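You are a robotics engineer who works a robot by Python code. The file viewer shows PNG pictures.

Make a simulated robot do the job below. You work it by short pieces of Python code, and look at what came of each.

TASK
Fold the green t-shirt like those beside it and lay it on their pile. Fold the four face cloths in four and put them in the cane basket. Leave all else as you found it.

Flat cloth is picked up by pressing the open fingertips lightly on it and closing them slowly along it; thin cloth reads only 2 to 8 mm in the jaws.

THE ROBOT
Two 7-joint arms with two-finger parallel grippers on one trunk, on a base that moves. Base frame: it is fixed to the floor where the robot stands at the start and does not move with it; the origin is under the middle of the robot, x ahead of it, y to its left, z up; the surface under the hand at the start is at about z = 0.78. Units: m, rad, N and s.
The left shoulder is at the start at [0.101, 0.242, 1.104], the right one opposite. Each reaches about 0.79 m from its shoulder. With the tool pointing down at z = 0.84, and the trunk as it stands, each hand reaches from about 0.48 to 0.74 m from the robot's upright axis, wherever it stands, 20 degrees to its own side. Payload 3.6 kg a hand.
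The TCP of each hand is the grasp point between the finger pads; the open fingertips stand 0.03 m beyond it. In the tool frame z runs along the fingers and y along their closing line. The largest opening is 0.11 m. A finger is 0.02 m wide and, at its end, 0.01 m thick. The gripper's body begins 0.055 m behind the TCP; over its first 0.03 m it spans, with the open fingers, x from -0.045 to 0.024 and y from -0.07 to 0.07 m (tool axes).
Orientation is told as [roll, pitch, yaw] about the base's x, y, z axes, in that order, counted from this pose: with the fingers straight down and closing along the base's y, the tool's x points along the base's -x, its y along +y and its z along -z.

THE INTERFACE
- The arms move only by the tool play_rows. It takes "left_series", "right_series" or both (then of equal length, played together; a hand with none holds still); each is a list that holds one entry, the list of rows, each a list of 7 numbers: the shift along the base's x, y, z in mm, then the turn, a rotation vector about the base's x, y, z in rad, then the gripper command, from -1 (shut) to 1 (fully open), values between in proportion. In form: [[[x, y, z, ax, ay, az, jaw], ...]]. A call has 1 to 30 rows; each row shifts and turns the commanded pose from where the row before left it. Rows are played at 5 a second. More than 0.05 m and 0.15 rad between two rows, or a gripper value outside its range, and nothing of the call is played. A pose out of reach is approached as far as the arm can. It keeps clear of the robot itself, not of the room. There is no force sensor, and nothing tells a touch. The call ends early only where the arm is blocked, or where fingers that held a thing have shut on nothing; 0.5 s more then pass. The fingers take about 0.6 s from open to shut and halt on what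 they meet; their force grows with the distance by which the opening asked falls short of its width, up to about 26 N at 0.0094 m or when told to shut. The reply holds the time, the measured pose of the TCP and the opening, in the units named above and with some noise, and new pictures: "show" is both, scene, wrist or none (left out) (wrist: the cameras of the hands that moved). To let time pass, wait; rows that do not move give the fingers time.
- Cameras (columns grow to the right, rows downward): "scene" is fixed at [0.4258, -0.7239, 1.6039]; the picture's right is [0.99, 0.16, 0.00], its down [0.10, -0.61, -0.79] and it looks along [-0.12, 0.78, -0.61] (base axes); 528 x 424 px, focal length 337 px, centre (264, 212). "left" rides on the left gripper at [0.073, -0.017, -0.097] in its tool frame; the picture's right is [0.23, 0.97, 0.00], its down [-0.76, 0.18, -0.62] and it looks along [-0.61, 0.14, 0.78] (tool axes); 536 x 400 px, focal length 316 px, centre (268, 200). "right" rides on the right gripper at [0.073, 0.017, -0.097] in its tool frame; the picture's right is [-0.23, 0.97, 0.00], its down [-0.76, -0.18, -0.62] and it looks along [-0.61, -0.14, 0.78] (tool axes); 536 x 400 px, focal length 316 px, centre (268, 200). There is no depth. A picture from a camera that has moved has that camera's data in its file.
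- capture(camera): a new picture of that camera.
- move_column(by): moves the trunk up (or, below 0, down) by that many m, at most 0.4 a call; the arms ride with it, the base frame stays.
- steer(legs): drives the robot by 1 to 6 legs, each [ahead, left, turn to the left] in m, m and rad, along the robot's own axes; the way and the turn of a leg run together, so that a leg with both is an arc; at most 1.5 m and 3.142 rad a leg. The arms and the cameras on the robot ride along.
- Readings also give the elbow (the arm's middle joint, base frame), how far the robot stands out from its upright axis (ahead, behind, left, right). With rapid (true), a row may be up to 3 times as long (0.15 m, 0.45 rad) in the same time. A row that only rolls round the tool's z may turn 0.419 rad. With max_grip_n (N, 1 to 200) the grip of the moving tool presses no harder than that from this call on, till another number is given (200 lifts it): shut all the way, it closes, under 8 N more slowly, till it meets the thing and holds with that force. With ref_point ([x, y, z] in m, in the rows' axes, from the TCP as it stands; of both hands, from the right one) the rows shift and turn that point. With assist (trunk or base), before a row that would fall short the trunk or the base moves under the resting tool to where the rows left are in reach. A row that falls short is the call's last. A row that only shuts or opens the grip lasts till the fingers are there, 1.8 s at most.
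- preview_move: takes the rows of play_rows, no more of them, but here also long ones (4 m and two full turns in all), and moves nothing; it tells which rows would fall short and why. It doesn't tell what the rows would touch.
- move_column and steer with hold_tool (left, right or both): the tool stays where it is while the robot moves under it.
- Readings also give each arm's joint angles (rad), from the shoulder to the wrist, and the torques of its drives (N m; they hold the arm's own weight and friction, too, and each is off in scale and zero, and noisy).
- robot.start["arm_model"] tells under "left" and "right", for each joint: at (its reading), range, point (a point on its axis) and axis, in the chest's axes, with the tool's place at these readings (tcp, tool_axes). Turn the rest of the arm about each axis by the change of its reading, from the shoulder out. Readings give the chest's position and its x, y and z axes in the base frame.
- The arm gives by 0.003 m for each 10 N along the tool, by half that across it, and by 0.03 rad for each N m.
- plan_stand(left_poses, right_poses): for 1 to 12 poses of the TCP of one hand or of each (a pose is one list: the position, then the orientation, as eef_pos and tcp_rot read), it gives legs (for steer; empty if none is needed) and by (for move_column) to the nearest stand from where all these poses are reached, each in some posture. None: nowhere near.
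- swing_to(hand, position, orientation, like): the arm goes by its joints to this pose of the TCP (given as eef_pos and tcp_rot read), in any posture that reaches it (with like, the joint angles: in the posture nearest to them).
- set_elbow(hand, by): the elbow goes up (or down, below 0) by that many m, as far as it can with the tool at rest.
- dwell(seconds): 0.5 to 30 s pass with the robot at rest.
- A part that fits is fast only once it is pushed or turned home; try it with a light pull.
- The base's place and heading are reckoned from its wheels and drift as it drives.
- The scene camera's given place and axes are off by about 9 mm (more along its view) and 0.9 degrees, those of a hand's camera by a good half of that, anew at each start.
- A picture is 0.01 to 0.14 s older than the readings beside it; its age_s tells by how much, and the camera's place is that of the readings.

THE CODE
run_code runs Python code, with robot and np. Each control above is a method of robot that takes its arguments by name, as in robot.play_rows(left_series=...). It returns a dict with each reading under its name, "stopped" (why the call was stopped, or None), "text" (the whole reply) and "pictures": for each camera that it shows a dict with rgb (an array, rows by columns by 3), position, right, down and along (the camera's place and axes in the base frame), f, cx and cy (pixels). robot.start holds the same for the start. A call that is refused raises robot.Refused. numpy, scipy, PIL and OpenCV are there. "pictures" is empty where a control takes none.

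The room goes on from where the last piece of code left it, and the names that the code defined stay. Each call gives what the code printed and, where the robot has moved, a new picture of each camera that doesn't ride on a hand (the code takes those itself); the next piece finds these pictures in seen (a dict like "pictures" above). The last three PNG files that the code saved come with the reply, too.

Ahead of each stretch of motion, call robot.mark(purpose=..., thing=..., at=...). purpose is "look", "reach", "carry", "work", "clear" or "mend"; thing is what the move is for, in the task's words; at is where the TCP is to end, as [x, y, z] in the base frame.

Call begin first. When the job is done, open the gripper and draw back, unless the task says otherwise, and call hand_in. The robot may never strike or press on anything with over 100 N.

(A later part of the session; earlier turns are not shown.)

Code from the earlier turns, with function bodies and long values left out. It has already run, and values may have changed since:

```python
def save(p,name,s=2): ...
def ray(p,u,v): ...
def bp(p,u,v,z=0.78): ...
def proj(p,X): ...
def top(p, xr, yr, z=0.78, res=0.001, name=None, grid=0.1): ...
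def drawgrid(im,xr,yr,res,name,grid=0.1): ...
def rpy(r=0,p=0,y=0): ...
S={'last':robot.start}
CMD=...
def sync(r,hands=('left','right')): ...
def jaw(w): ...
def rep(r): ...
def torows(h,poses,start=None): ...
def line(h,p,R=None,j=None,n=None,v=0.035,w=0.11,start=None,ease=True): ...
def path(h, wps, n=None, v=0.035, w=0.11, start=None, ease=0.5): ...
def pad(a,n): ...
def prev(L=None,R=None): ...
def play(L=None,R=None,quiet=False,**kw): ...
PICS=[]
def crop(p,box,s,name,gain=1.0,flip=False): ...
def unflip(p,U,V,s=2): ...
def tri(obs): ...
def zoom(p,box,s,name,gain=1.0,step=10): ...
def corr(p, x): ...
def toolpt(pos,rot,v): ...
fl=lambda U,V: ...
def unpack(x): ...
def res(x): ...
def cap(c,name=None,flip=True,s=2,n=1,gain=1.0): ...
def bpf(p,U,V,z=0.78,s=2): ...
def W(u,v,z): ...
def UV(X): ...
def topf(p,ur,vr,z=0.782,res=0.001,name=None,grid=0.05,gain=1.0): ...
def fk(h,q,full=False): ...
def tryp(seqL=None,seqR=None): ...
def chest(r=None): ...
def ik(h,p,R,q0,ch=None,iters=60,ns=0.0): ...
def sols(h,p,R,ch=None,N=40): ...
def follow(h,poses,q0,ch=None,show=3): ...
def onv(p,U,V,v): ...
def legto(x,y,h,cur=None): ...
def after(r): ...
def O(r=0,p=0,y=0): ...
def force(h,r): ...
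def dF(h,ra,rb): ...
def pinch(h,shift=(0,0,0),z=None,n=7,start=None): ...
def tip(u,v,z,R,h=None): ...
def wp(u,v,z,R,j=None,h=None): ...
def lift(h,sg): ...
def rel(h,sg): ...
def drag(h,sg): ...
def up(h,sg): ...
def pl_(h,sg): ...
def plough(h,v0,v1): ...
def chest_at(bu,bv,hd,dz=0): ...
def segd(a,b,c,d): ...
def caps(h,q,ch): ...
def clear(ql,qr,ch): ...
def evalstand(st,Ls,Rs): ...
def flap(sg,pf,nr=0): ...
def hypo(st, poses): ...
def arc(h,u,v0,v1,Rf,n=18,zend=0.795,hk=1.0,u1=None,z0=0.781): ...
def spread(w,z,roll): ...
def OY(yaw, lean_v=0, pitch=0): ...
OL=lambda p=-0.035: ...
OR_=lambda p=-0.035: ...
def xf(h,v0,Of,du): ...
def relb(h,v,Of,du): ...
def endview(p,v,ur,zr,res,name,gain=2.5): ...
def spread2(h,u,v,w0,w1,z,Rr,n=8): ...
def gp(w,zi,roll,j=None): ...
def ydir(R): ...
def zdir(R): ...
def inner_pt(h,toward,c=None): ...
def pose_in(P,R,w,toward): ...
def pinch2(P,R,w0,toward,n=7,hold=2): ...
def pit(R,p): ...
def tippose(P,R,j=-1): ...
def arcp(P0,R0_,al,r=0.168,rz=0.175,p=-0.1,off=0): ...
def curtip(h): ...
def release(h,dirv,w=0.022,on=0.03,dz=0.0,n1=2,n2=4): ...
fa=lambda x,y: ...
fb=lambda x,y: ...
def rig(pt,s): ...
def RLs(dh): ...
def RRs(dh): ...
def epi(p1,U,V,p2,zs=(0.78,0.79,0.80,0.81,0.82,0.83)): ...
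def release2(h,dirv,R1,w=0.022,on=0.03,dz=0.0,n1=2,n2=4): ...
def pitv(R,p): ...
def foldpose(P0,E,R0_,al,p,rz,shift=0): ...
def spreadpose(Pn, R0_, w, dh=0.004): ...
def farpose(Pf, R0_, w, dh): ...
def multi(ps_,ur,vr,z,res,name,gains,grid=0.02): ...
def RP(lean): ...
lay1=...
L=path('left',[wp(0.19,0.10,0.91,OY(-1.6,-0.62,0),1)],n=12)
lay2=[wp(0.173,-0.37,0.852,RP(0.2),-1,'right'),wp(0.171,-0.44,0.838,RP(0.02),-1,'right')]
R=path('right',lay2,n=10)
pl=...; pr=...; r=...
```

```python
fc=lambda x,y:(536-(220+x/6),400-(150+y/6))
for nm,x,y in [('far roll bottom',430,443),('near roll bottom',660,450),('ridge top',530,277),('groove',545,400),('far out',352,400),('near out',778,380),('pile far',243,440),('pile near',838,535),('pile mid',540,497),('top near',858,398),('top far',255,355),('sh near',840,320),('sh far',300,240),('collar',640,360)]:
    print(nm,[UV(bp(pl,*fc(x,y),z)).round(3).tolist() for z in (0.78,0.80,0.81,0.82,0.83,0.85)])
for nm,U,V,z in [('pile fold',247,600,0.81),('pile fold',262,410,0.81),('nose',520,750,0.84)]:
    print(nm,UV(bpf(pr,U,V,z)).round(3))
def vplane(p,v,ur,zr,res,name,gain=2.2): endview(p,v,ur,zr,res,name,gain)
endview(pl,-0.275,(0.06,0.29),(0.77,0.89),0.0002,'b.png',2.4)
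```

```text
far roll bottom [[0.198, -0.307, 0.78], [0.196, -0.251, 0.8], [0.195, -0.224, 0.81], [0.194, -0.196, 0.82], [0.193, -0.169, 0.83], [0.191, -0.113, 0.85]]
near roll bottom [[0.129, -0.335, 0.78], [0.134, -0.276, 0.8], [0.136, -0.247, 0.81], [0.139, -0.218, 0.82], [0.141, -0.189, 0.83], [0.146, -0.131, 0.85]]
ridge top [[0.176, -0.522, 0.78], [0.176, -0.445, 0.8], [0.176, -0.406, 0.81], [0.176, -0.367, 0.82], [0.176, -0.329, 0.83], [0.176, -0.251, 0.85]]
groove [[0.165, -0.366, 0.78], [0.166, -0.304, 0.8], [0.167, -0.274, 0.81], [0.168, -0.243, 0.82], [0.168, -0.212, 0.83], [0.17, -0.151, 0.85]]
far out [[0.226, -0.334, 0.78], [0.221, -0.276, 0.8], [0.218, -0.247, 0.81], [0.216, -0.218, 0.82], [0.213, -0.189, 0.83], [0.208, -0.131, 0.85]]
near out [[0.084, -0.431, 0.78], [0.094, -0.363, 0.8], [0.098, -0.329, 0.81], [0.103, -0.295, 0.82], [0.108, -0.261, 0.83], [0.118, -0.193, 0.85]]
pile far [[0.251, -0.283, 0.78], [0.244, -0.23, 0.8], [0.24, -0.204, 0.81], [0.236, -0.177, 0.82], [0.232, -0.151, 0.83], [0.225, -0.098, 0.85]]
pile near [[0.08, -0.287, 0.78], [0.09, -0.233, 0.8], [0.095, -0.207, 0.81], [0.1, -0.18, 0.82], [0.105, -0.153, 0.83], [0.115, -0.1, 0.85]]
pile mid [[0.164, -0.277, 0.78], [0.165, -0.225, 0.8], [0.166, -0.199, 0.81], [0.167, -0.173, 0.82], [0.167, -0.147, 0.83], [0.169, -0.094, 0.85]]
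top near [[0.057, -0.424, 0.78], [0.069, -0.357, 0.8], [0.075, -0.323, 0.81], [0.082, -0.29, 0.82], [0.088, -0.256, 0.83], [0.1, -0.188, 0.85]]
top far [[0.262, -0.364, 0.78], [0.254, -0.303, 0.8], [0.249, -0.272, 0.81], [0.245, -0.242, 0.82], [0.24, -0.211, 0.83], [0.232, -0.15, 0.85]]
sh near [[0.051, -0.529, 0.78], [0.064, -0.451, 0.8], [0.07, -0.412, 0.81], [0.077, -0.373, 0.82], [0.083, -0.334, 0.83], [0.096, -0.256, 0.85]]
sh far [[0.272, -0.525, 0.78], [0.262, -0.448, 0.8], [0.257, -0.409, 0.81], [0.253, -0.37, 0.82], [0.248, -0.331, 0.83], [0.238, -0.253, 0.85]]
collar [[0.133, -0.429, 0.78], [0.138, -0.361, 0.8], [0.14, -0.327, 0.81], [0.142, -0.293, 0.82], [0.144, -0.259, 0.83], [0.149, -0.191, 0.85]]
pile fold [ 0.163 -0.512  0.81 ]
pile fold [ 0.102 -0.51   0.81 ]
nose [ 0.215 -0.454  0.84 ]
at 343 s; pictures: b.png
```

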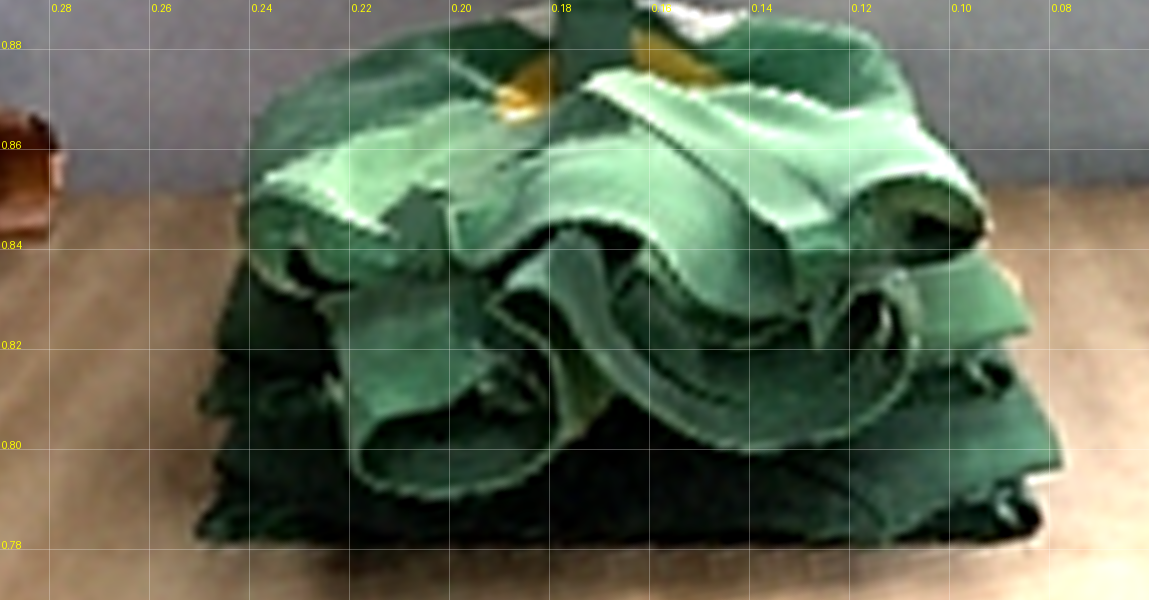

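```python
R=path('right',[wp(0.167,-0.476,0.832,RP(-0.2),-1,'right')],n=5)
RLi=OY(-1.5708,-0.95,0)
L=path('left',[wp(0.175,-0.05,0.89,OY(-1.58,-0.8,0),jaw(0.08)),wp(0.167,-0.215,0.848,RLi,jaw(0.055))],n=12)
Lin=L+path('left',[wp(0.167,-0.32,0.812,RLi,jaw(0.055))],n=5,start=L[-1])
r=prev(Lin,R)
o=follow('left',Lin,np.array(S['last']['left_joint angles']),show=0)
for i in (5,11,16): print(UV(o[i][2]).round(3),o[i][0].round(2),round(o[i][1],4))
t,Rt,pts,axs=fk('left',o[-1][0],True); c0,C=chest()
print([UV(C@p+c0).round(3).tolist() for p in pts])
```

```text
every row is in reach
[0.137 0.365 0.932] [ 1.12  0.44 -1.    2.    1.51 -1.41  0.35] 0.0
[0.124 0.246 0.924] [ 1.15  0.06 -1.18  1.52  1.23 -1.01  0.18] 0.0
[0.1   0.139 0.975] [ 1.32 -0.3  -1.41  0.89  1.42 -0.66 -0.11] 0.0001
[[-0.138, 0.253, 1.105], [-0.121, 0.319, 1.105], [-0.051, 0.272, 1.064], [0.1, 0.139, 0.975], [0.138, 0.052, 0.953], [0.167, -0.141, 0.94], [0.167, -0.186, 0.908]]
at 343 s; pictures: scene
```

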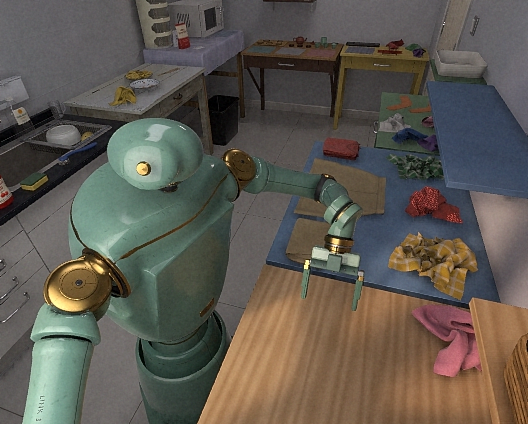

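```python
robot.mark(purpose='mend',thing='green t-shirt hem',at=list(map(float,L[-1][0])))
r=play(L,R)
pl=cap('left','l.png',n=4,gain=1.9); pr=cap('right','r.png',n=3,gain=1.7)
```

```text
t=346.3 stopped: None
  left [ 0.4217 -0.4865  0.8653] [ 0.002 -0.953 -1.696] open 0.054 cmd-meas [0.5 0.1 0.2] elbow [0.4, -0.0589, 0.8921]
  right [ 0.3872 -0.763   0.8645] [0.197 0.    3.018] open 0.006 cmd-meas [ 0.2 -0.7 -0.8] elbow [0.107, -0.684, 1.0189]
  base [0.0153, -0.134, -0.381] chest [0.0931, -0.1628, 1.1091]
pic 207 left [ 0.422 -0.364  0.866]
pic 208 right [ 0.452 -0.769  0.959]
at 346 s; pictures: scene, l.png, r.png
```

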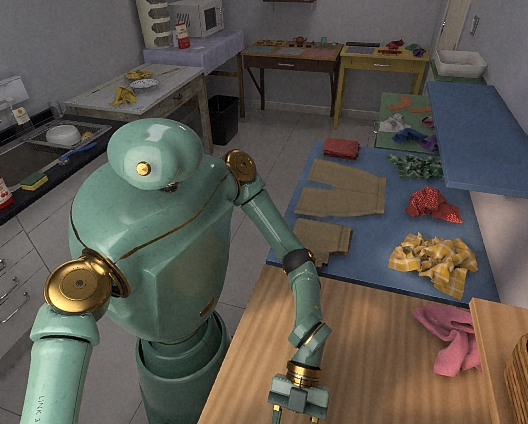

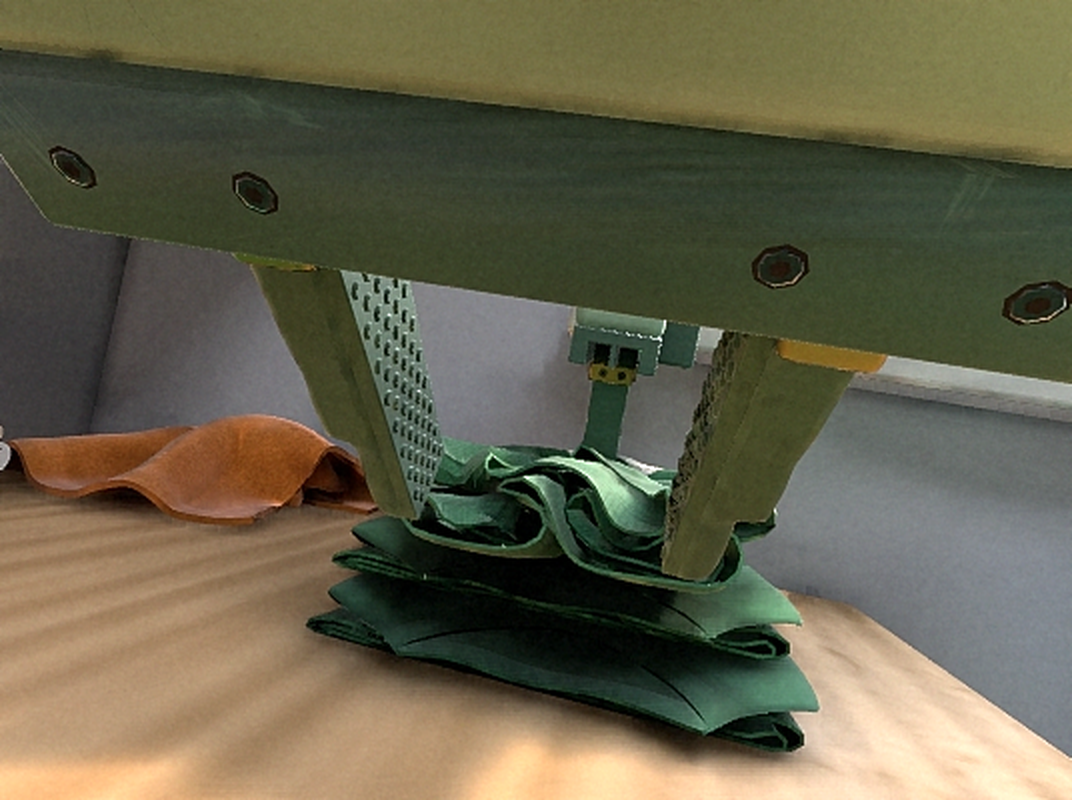

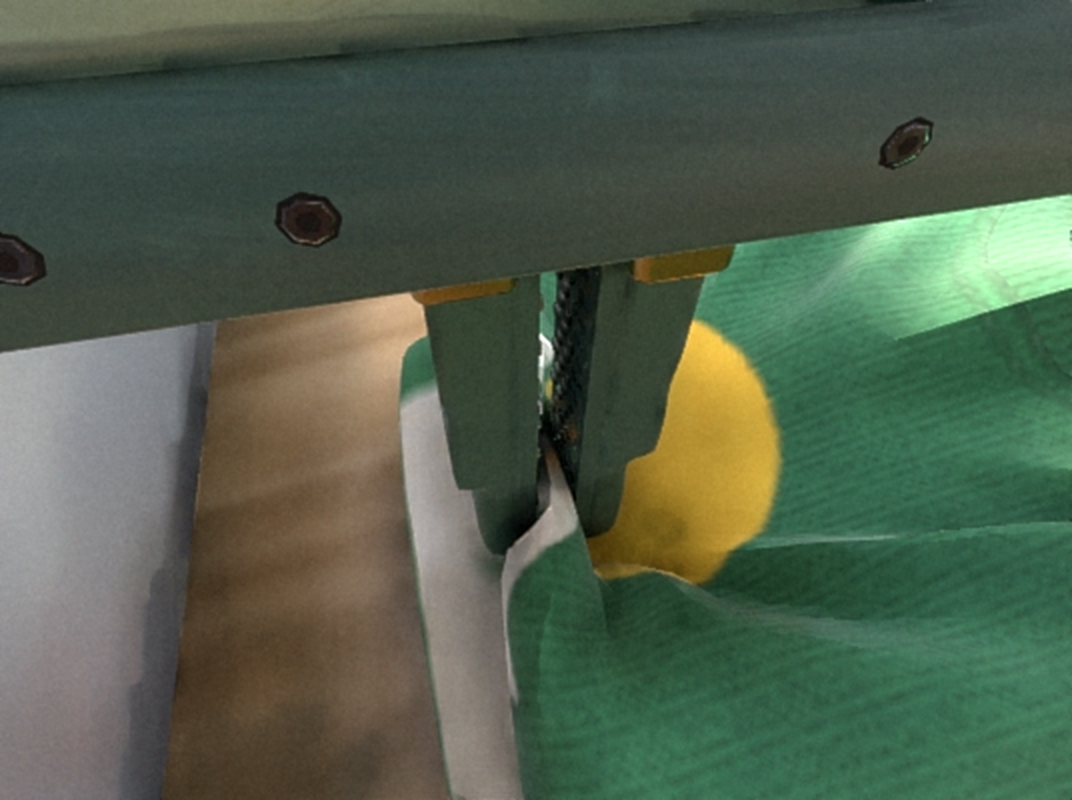

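```python
pl=cap('left',n=8)
endview(pl,-0.283,(0.06,0.28),(0.77,0.88),0.0002,'b.png',2.6)
pl0=PICS[205]
for nm,a_,b_ in [('pile near bottom',(838,535),(800,750)),('pile far',(243,440),(307,625)),('top near',(858,398),(802,624)),('low near',(862,495),(818,710)),('top far',(255,355),(333,558))]:
    X,e=tri([(pl0,*fc(*a_)),(pl,*fl(*b_))]); print(nm,UV(X).round(3),e)
print(UV(curtip('left')),UV(pl['position']))
```

```text
pic 209 left [ 0.422 -0.364  0.866]
pile near bottom [ 0.08  -0.283  0.782] [array([-0.1,  0.4]), array([ 0.1, -1.1])]
pile far [ 0.253 -0.295  0.777] [array([-0.2,  1. ]), array([ 0.8, -2.4])]
top near [ 0.079 -0.304  0.816] [array([0.1, 0.2]), array([-0.3, -0.6])]
low near [ 0.076 -0.286  0.794] [array([0. , 0.5]), array([-0.2, -1.5])]
top far [ 0.254 -0.307  0.8  ] [array([-0.3,  0.8]), array([ 1.1, -1.9])]
[ 0.167 -0.215  0.848] [ 0.1518 -0.0694  0.8655]
at 346 s; pictures: b.png
```

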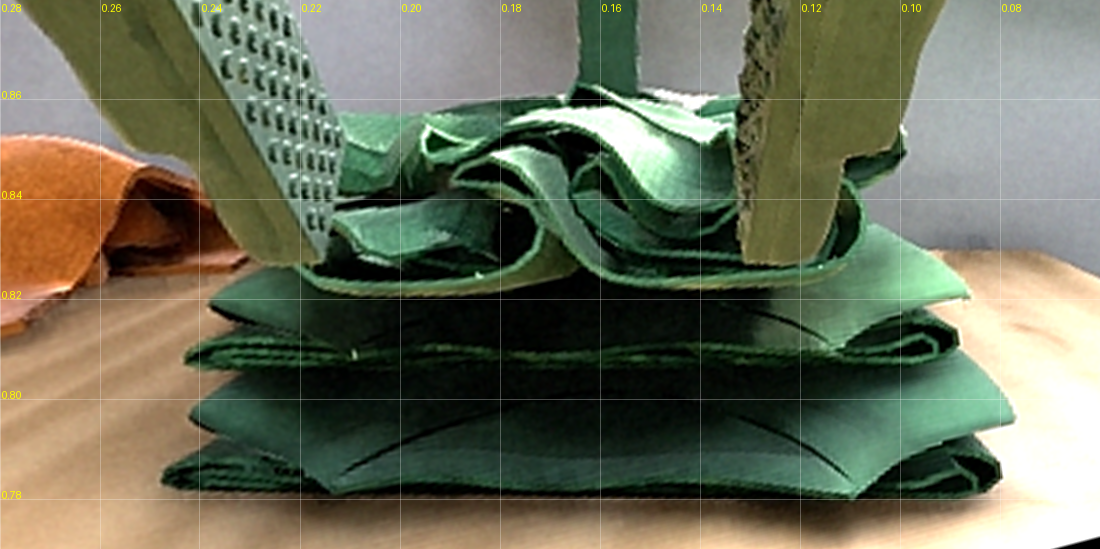

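```python
RLi=OY(-1.5708,-1.03,0)
L=path('left',[wp(0.168,-0.268,0.8375,RLi,jaw(0.056)),wp(0.168,-0.322,0.8365,RLi,jaw(0.056))],n=8)
L+=line('left',tip(0.168,-0.324,0.832,RLi),n=2,start=L[-1])
r=prev(L,None)
if 'every row' in r['text']:
    robot.mark(purpose='mend',thing='green t-shirt hem',at=list(map(float,L[-1][0])))
    r=play(L,None)
    pl=cap('left','l.png',n=4,gain=1.9)
```

```text
every row is in reach
t=348.8 stopped: None
  left [ 0.4093 -0.593   0.8477] [ 0.009 -1.031 -1.707] open 0.054 cmd-meas [ 0.5 -0.4 -0.3] elbow [0.368, -0.1491, 0.9351]
  right [ 0.3871 -0.763   0.8647] [0.199 0.    3.018] open 0.006 cmd-meas [ 0.3 -0.7 -1. ] elbow [0.107, -0.684, 1.0189]
  base [0.0153, -0.134, -0.381] chest [0.0931, -0.1628, 1.1087]
pic 210 left [ 0.411 -0.471  0.839]
at 349 s; pictures: scene, l.png
```

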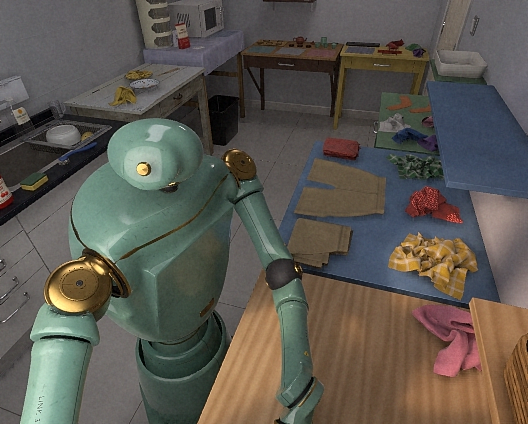

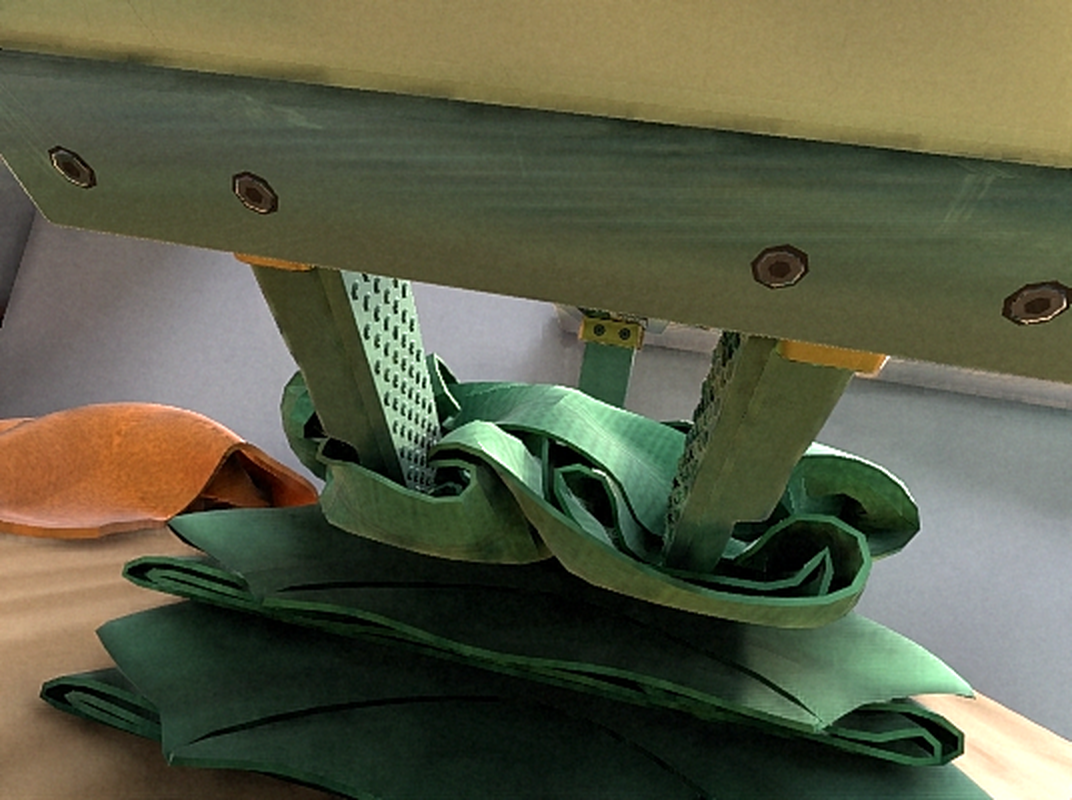

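```python
z=0.8295
r=play(line('left',tip(0.168,-0.324,z,RLi),n=2),None)
lag=(np.array(r['left_eef_pos'])-CMD['left']['p'])[2]; print('lag',lag)
if lag<0.0008:
    z-=0.002; r=play(line('left',tip(0.168,-0.324,z,RLi),n=2),None); lag=(np.array(r['left_eef_pos'])-CMD['left']['p'])[2]; print('lag',lag)
pl=cap('left','l.png',n=4,gain=1.9)
```

```text
t=352.8 stopped: None
  left [ 0.4091 -0.5929  0.8469] [ 0.009 -1.034 -1.707] open 0.054 cmd-meas [ 0.7 -0.5 -2. ] elbow [0.3679, -0.1481, 0.9339]
  right [ 0.3871 -0.763   0.8647] [0.199 0.    3.018] open 0.006 cmd-meas [ 0.3 -0.7 -1. ] elbow [0.107, -0.684, 1.0189]
  base [0.0153, -0.134, -0.381] chest [0.0931, -0.1627, 1.1087]
lag 0.001955434650901311
pic 211 left [ 0.411 -0.471  0.837]
at 353 s; pictures: scene, l.png
```

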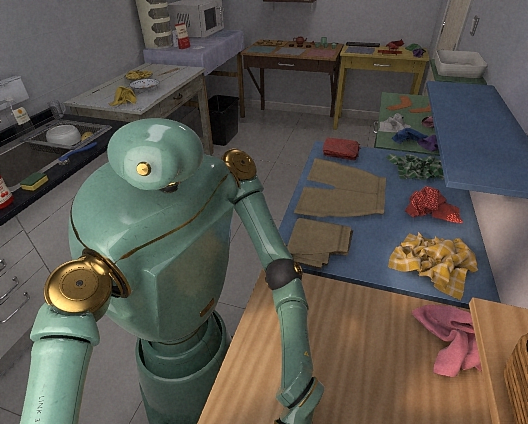

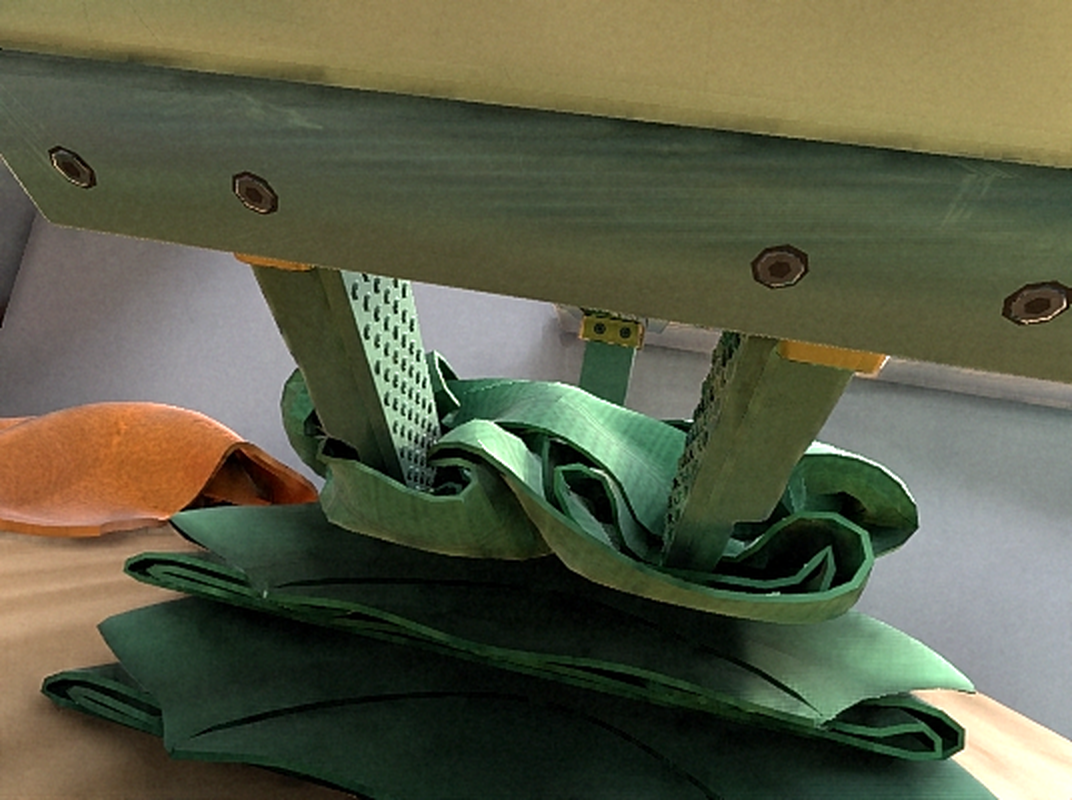

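```python
z=0.8302
L=[(tip(0.168,-0.324,z,RLi),RLi,jaw(0.056+0.028*i/4)) for i in range(1,5)]
robot.mark(purpose='mend',thing='green t-shirt hem: spread',at=list(map(float,L[-1][0])))
r=play(L,None)
pl=cap('left','l.png',n=4,gain=1.9)
```

```text
t=354.9 stopped: None
  left [ 0.409  -0.5931  0.8468] [ 0.    -1.035 -1.698] open 0.0839 cmd-meas [ 0.8 -0.3 -1.2] elbow [0.367, -0.1479, 0.9339]
  right [ 0.3871 -0.7631  0.8646] [0.199 0.    3.018] open 0.006 cmd-meas [ 0.3 -0.6 -0.9] elbow [0.107, -0.684, 1.0189]
  base [0.0153, -0.134, -0.381] chest [0.0931, -0.1628, 1.1086]
pic 212 left [ 0.41  -0.471  0.837]
at 356 s; pictures: scene, l.png
```

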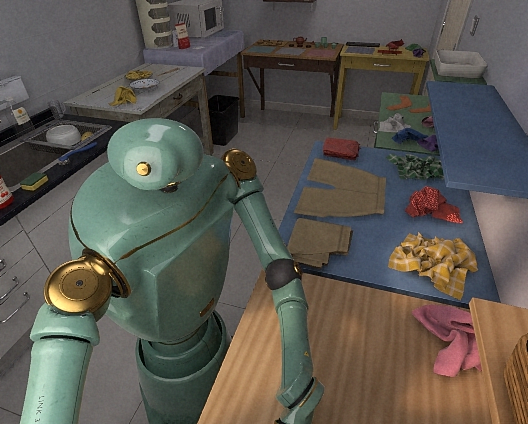

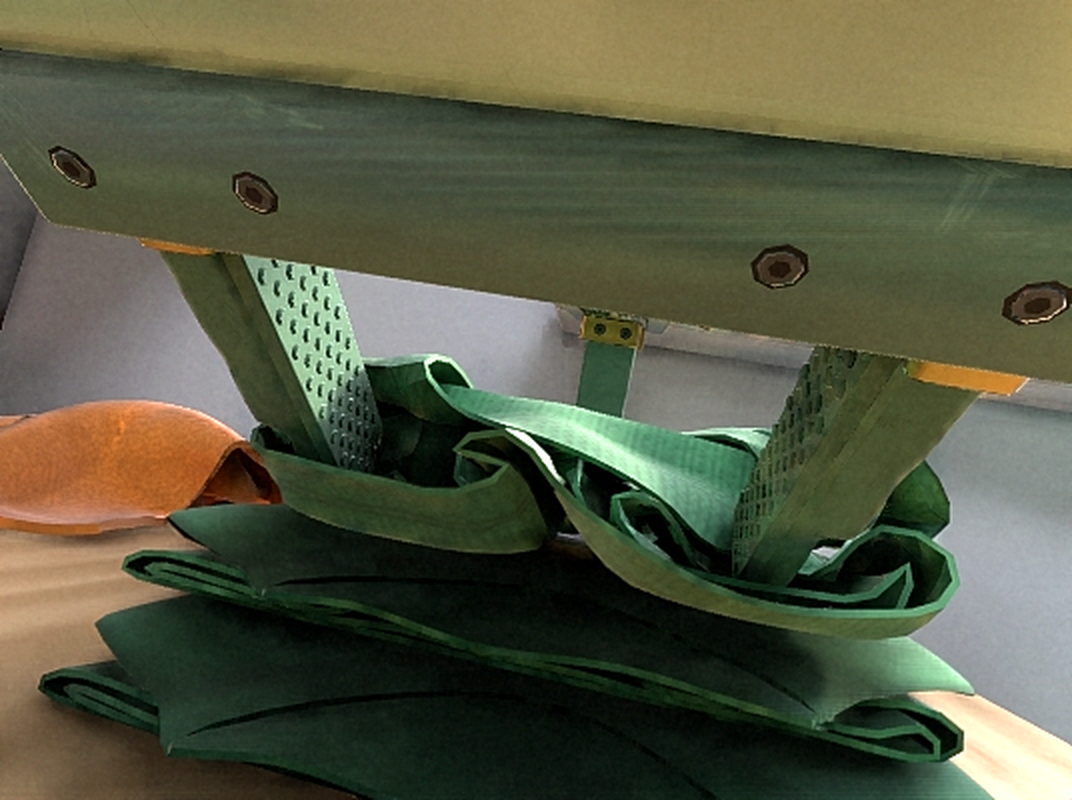

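```python
L=[(tip(0.168,-0.324,z,RLi),RLi,jaw(0.084+0.026*i/4)) for i in range(1,5)]
r=play(L,None)
pl=cap('left','l.png',n=4,gain=1.9); pr=cap('right','r.png',n=3,gain=1.7)
endview(pl,-0.29,(0.06,0.28),(0.77,0.88),0.0002,'b.png',2.6)
```

```text
t=356.8 stopped: None
  left [ 0.4094 -0.5933  0.8467] [-0.002 -1.03  -1.696] open 0.1097 cmd-meas [ 0.4 -0.1 -1.1] elbow [0.3669, -0.1491, 0.9348]
  right [ 0.3871 -0.7631  0.8646] [0.199 0.    3.018] open 0.006 cmd-meas [ 0.3 -0.6 -0.9] elbow [0.107, -0.684, 1.0189]
  base [0.0154, -0.134, -0.381] chest [0.0932, -0.1628, 1.1086]
pic 213 left [ 0.41  -0.472  0.838]
pic 214 right [ 0.452 -0.769  0.959]
at 357 s; pictures: scene, l.png, r.png, b.png
```

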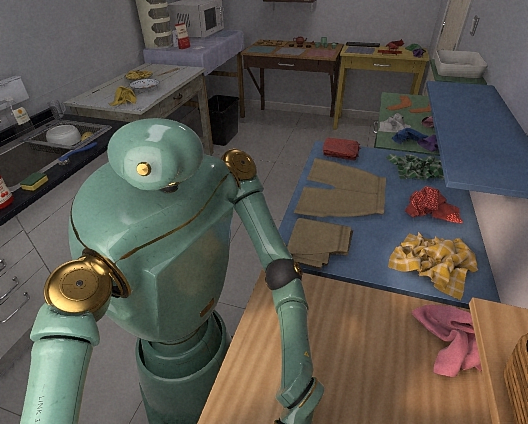

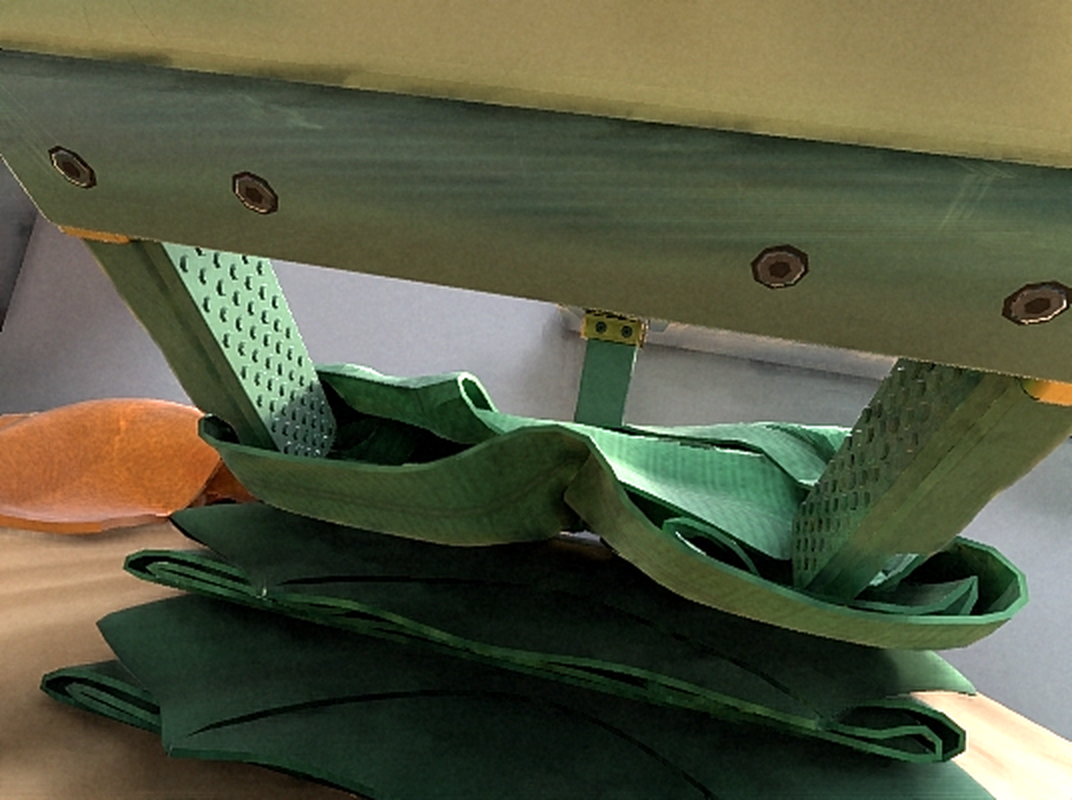

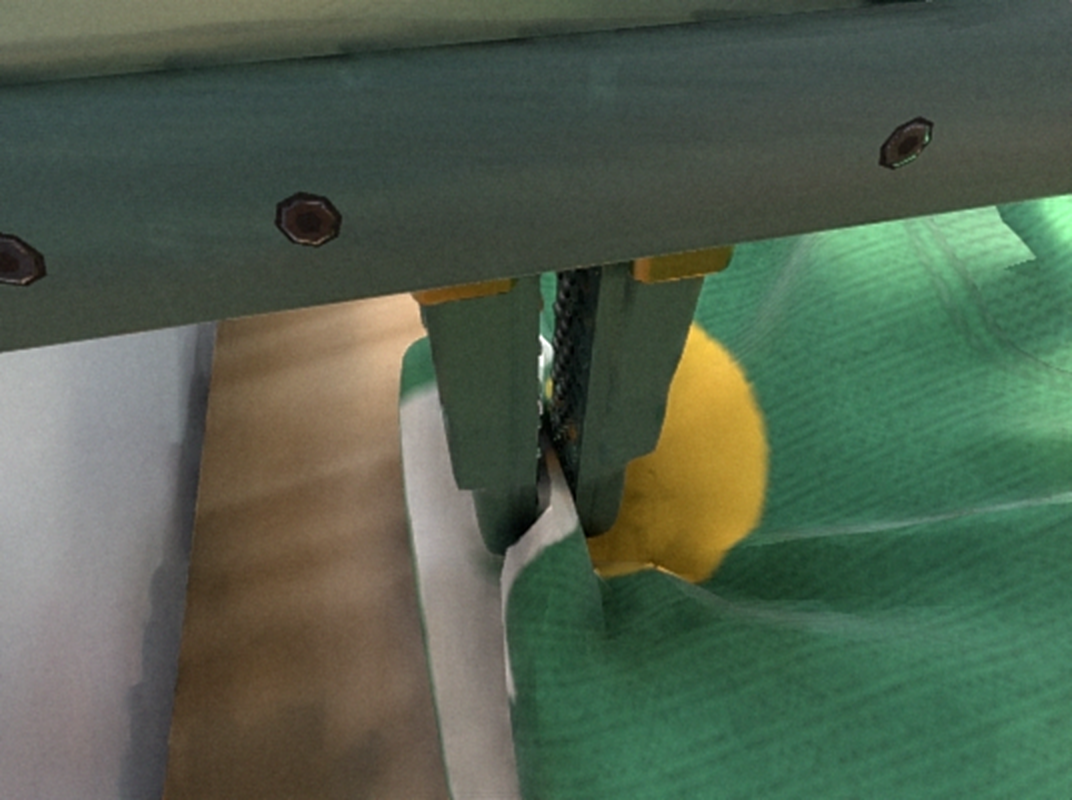

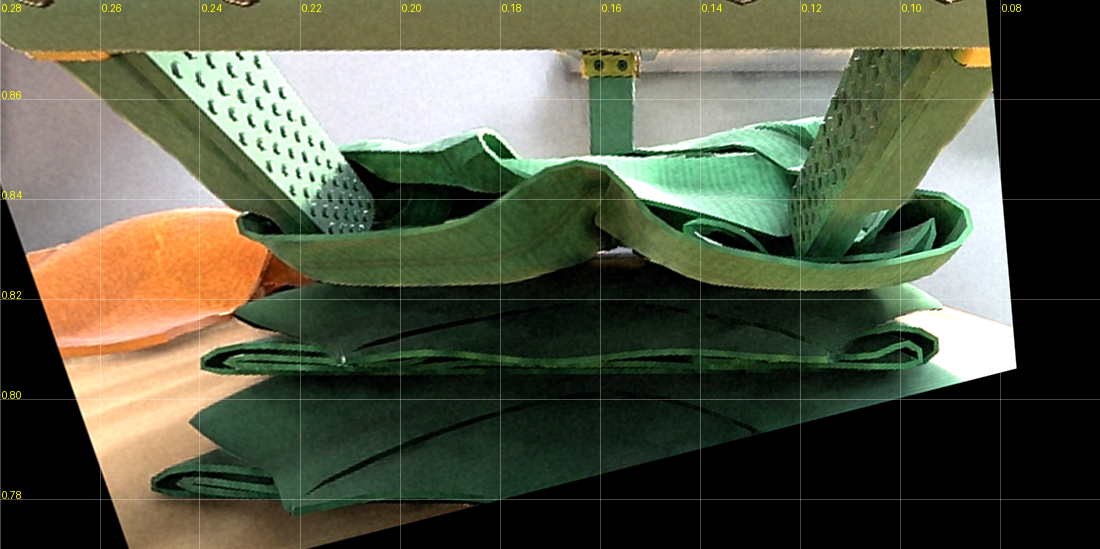

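```python
R=[wp(0.167,-0.476+0.001*i,0.832+0.0022*i,RP(-0.2),jaw(0.006+0.014*i),'right') for i in range(1,5)]
R+=path('right',[wp(0.167,-0.468,0.875,RP(-0.2),jaw(0.07),'right'),wp(0.15,-0.41,0.94,RP(-0.1),jaw(0.11),'right')],n=7,start=R[-1])
L=[(CMD['left']['p'],RLi,1)]*5
L+=path('left',[wp(0.168,-0.315,0.8335,RLi,1),wp(0.168,-0.275,0.842,RLi,1),wp(0.168,-0.20,0.875,OY(-1.5708,-0.85,0),1)],n=8)
r=prev(L,R)
if 'every row' in r['text']:
    robot.mark(purpose='clear',thing='green t-shirt',at=list(map(float,R[-1][0])))
    r=play(L,R)
    pl=cap('left','l.png',n=4,gain=1.9); pr=cap('right','r.png',n=3,gain=1.7)
    endview(pl,-0.29,(0.06,0.28),(0.77,0.89),0.0002,'b.png',2.6)
```

```text
every row is in reach
t=360.1 stopped: None
  left [ 0.4245 -0.4732  0.8953] [-0.002 -0.854 -1.691] open 0.11 cmd-meas [ 0.4 -0.3 -0.5] elbow [0.43, -0.058, 0.9242]
  right [ 0.3777 -0.6992  0.9721] [0.103 0.002 3.014] open 0.11 cmd-meas [0.7 0.2 0.1] elbow [0.103, -0.6961, 1.0771]
  base [0.0153, -0.134, -0.381] chest [0.093, -0.1632, 1.1086]
pic 215 left [ 0.425 -0.352  0.908]
pic 216 right [ 0.442 -0.714  1.066]
at 360 s; pictures: scene, l.png, r.png, b.png
```

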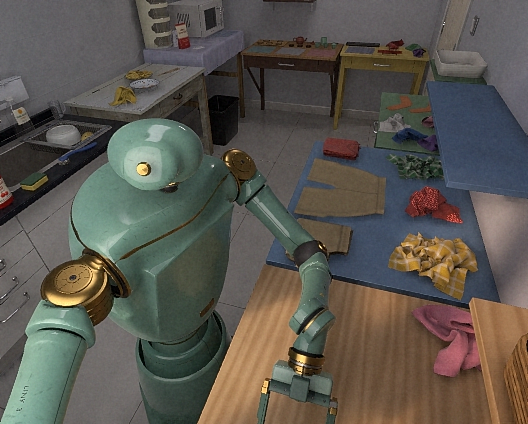

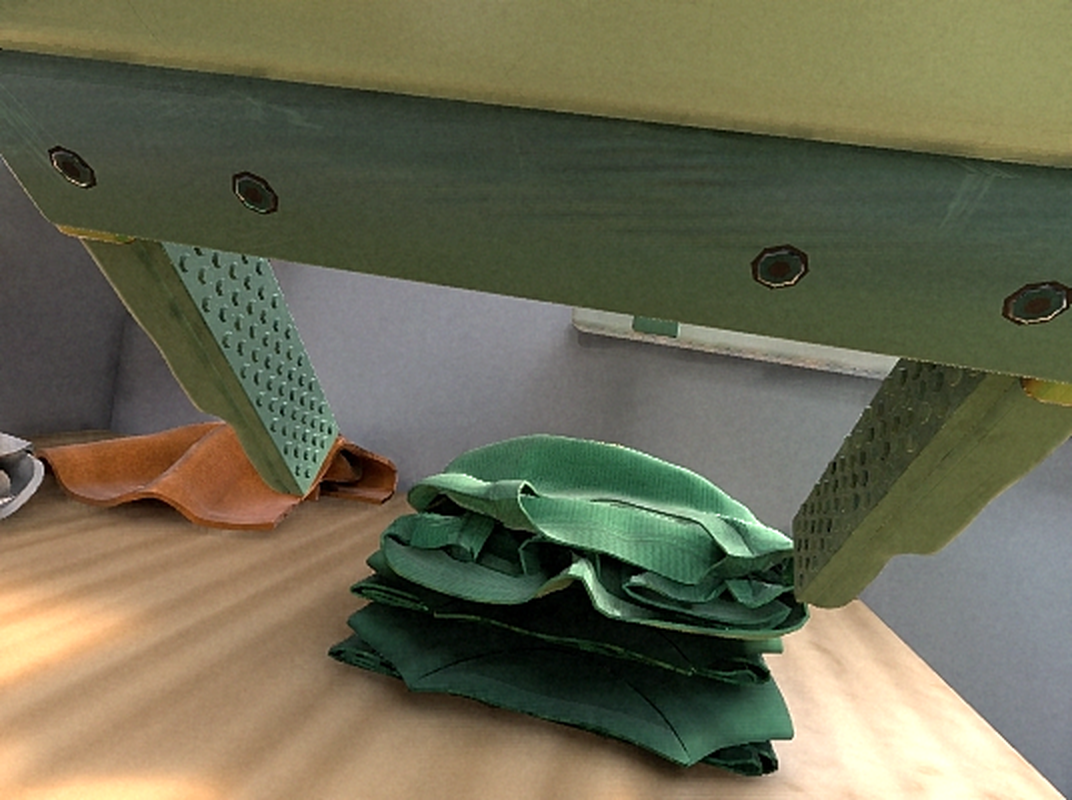

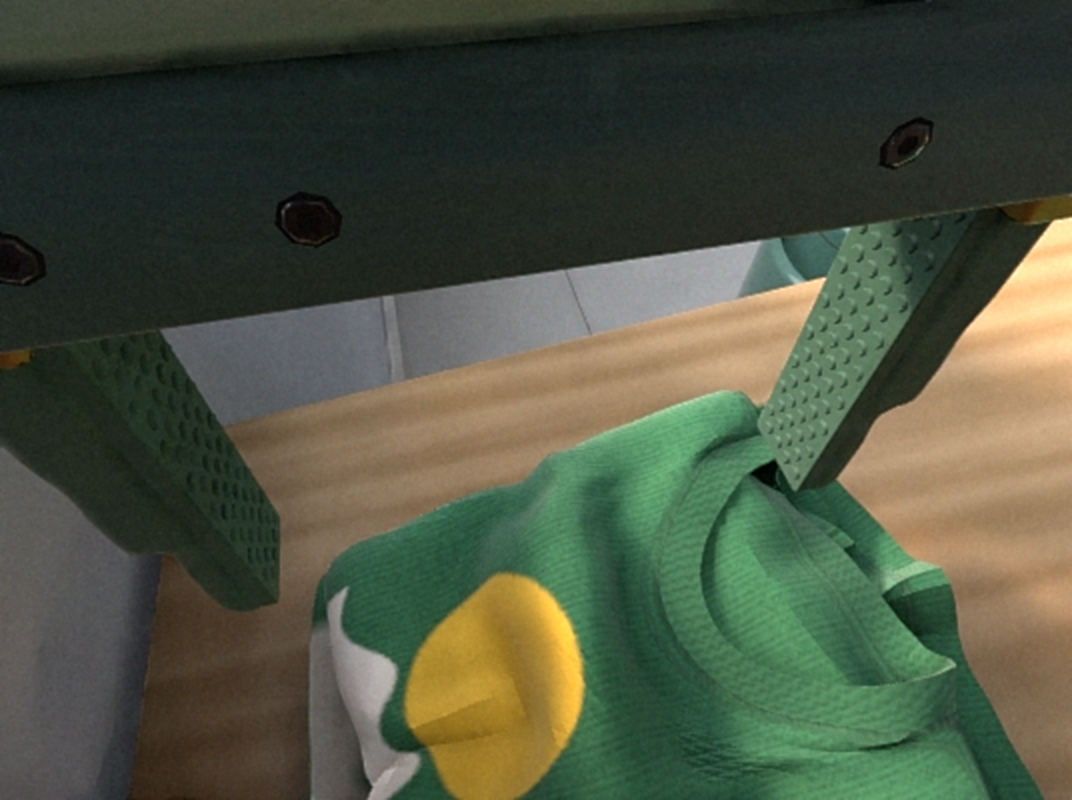

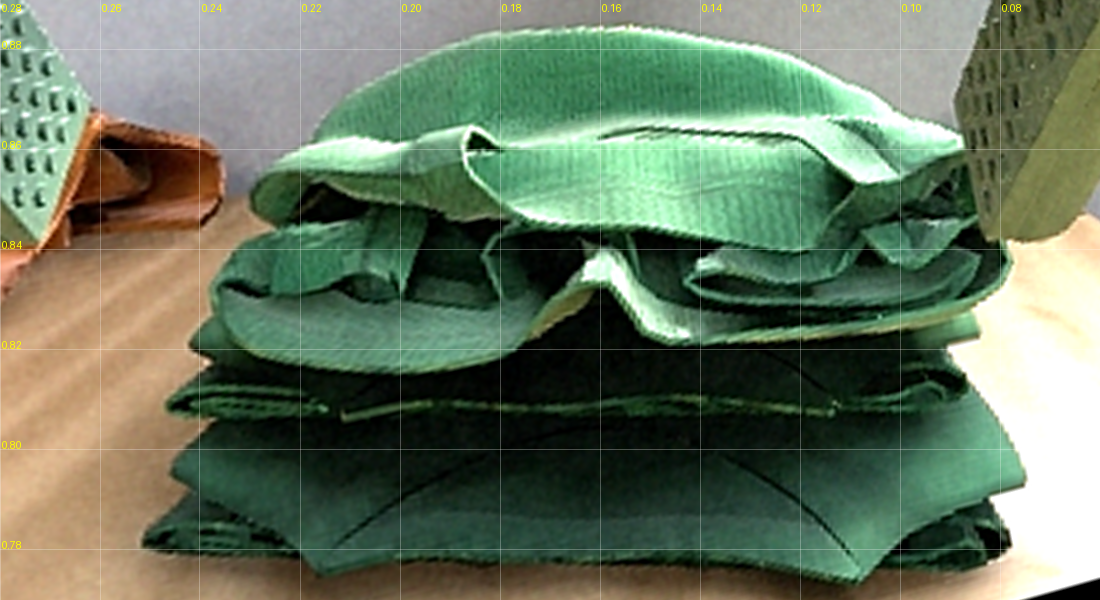

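```python
pr=cap('right',n=6)
topf(pr,(0.04,0.29),(-0.54,-0.24),z=0.85,res=0.0003,name='a.png',grid=0.02,gain=1.9)
for nm,U,V in [('hump top',560,436),('collarfar',525,482),('sh far',410,495),('neck',660,512),('col near',700,582),('hemridge',583,562)]:
    print(nm); epi(pl,U,V,pr,zs=(0.83,0.84,0.85,0.86,0.87))
```

```text
pic 217 right [ 0.442 -0.714  1.066]
hump top
   z 0.83 [ 0.228 -0.821] -990.0 1442.0
   z 0.84 [ 0.218 -0.722] -575.0 1262.0
   z 0.85 [ 0.208 -0.624] -183.0 1093.0
   z 0.86 [ 0.199 -0.525] 188.0 932.0
   z 0.87 [ 0.189 -0.427] 540.0 780.0
collarfar
   z 0.83 [ 0.212 -0.476] 410.0 932.0
   z 0.84 [ 0.204 -0.422] 579.0 846.0
   z 0.85 [ 0.197 -0.368] 749.0 760.0
   z 0.86 [ 0.189 -0.314] 917.0 675.0
   z 0.87 [ 0.182 -0.26 ] 1086.0 590.0
sh far
   z 0.83 [ 0.256 -0.374] 815.0 1033.0
   z 0.84 [ 0.243 -0.333] 944.0 924.0
   z 0.85 [ 0.23  -0.292] 1069.0 818.0
   z 0.86 [ 0.216 -0.251] 1190.0 715.0
   z 0.87 [ 0.203 -0.21 ] 1307.0 616.0
neck
   z 0.83 [ 0.121 -0.467] 406.0 622.0
   z 0.84 [ 0.125 -0.414] 541.0 586.0
   z 0.85 [ 0.129 -0.361] 684.0 547.0
   z 0.86 [ 0.133 -0.308] 836.0 507.0
   z 0.87 [ 0.138 -0.256] 997.0 463.0
col near
   z 0.83 [ 0.11 -0.33] 735.0 505.0
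   z 0.84 [ 0.116 -0.295] 830.0 483.0
   z 0.85 [ 0.121 -0.26 ] 933.0 458.0
   z 0.86 [ 0.127 -0.224] 1043.0 432.0
   z 0.87 [ 0.132 -0.189] 1162.0 403.0
hemridge
   z 0.83 [ 0.16  -0.322] 816.0 619.0
   z 0.84 [ 0.159 -0.288] 913.0 582.0
   z 0.85 [ 0.158 -0.254] 1015.0 542.0
   z 0.86 [ 0.157 -0.219] 1123.0 501.0
   z 0.87 [ 0.156 -0.185] 1235.0 457.0
at 360 s; pictures: a.png
```

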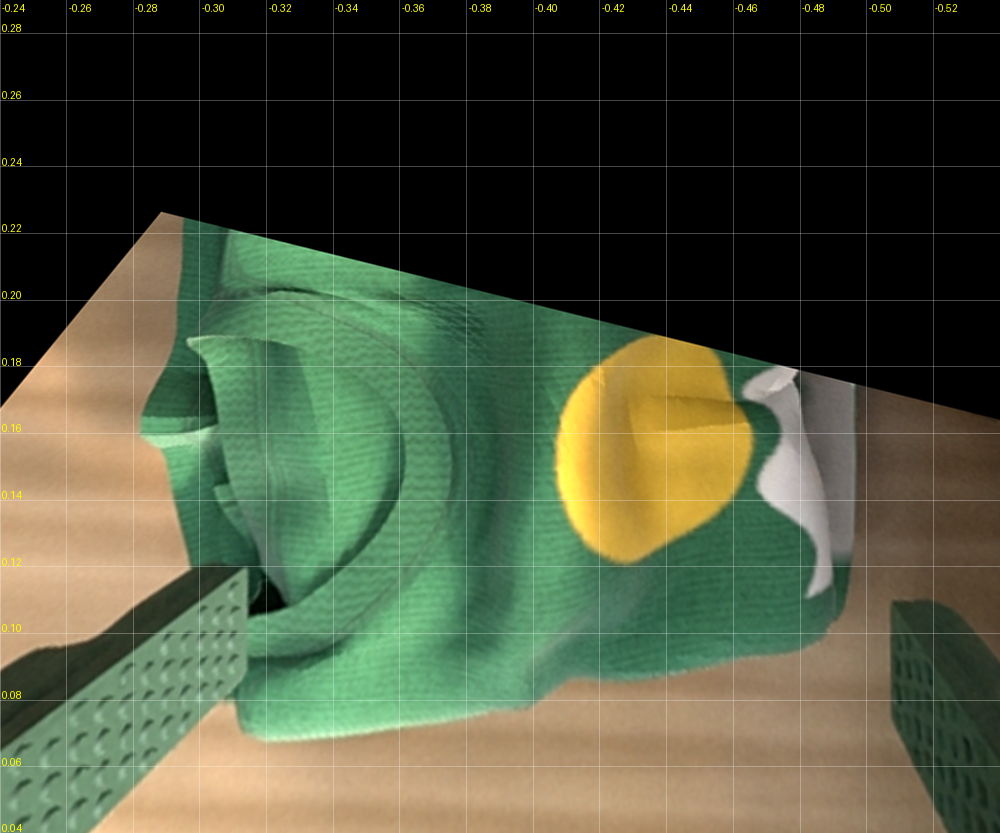

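```python
Rm=RP(0.04); vc=-0.42
R=path('right',[wp(0.163,vc,0.885,Rm,jaw(0.06),'right'),wp(0.163,vc,0.842,Rm,jaw(0.06),'right')],n=6)
R+=line('right',tip(0.163,vc,0.8335,Rm,'right'),n=2,start=R[-1])
robot.mark(purpose='work',thing='green t-shirt: smooth',at=list(map(float,R[-1][0])))
r=play(None,R)
pl=cap('left','l.png',n=3,gain=1.9); pr=cap('right','r.png',n=3,gain=1.7)
```

```text
t=362.0 stopped: None
  left [ 0.4245 -0.4736  0.8951] [-0.002 -0.854 -1.691] open 0.11 cmd-meas [ 0.4  0.1 -0.3] elbow [0.43, -0.058, 0.9242]
  right [ 0.389  -0.7152  0.8659] [-0.044  0.002  3.019] open 0.06 cmd-meas [ 0.5  0.5 -0.1] elbow [0.103, -0.6849, 1.018]
  base [0.0153, -0.134, -0.381] chest [0.0929, -0.1632, 1.1086]
pic 218 left [ 0.425 -0.352  0.907]
pic 219 right [ 0.451 -0.743  0.958]
at 362 s; pictures: scene, l.png, r.png
```

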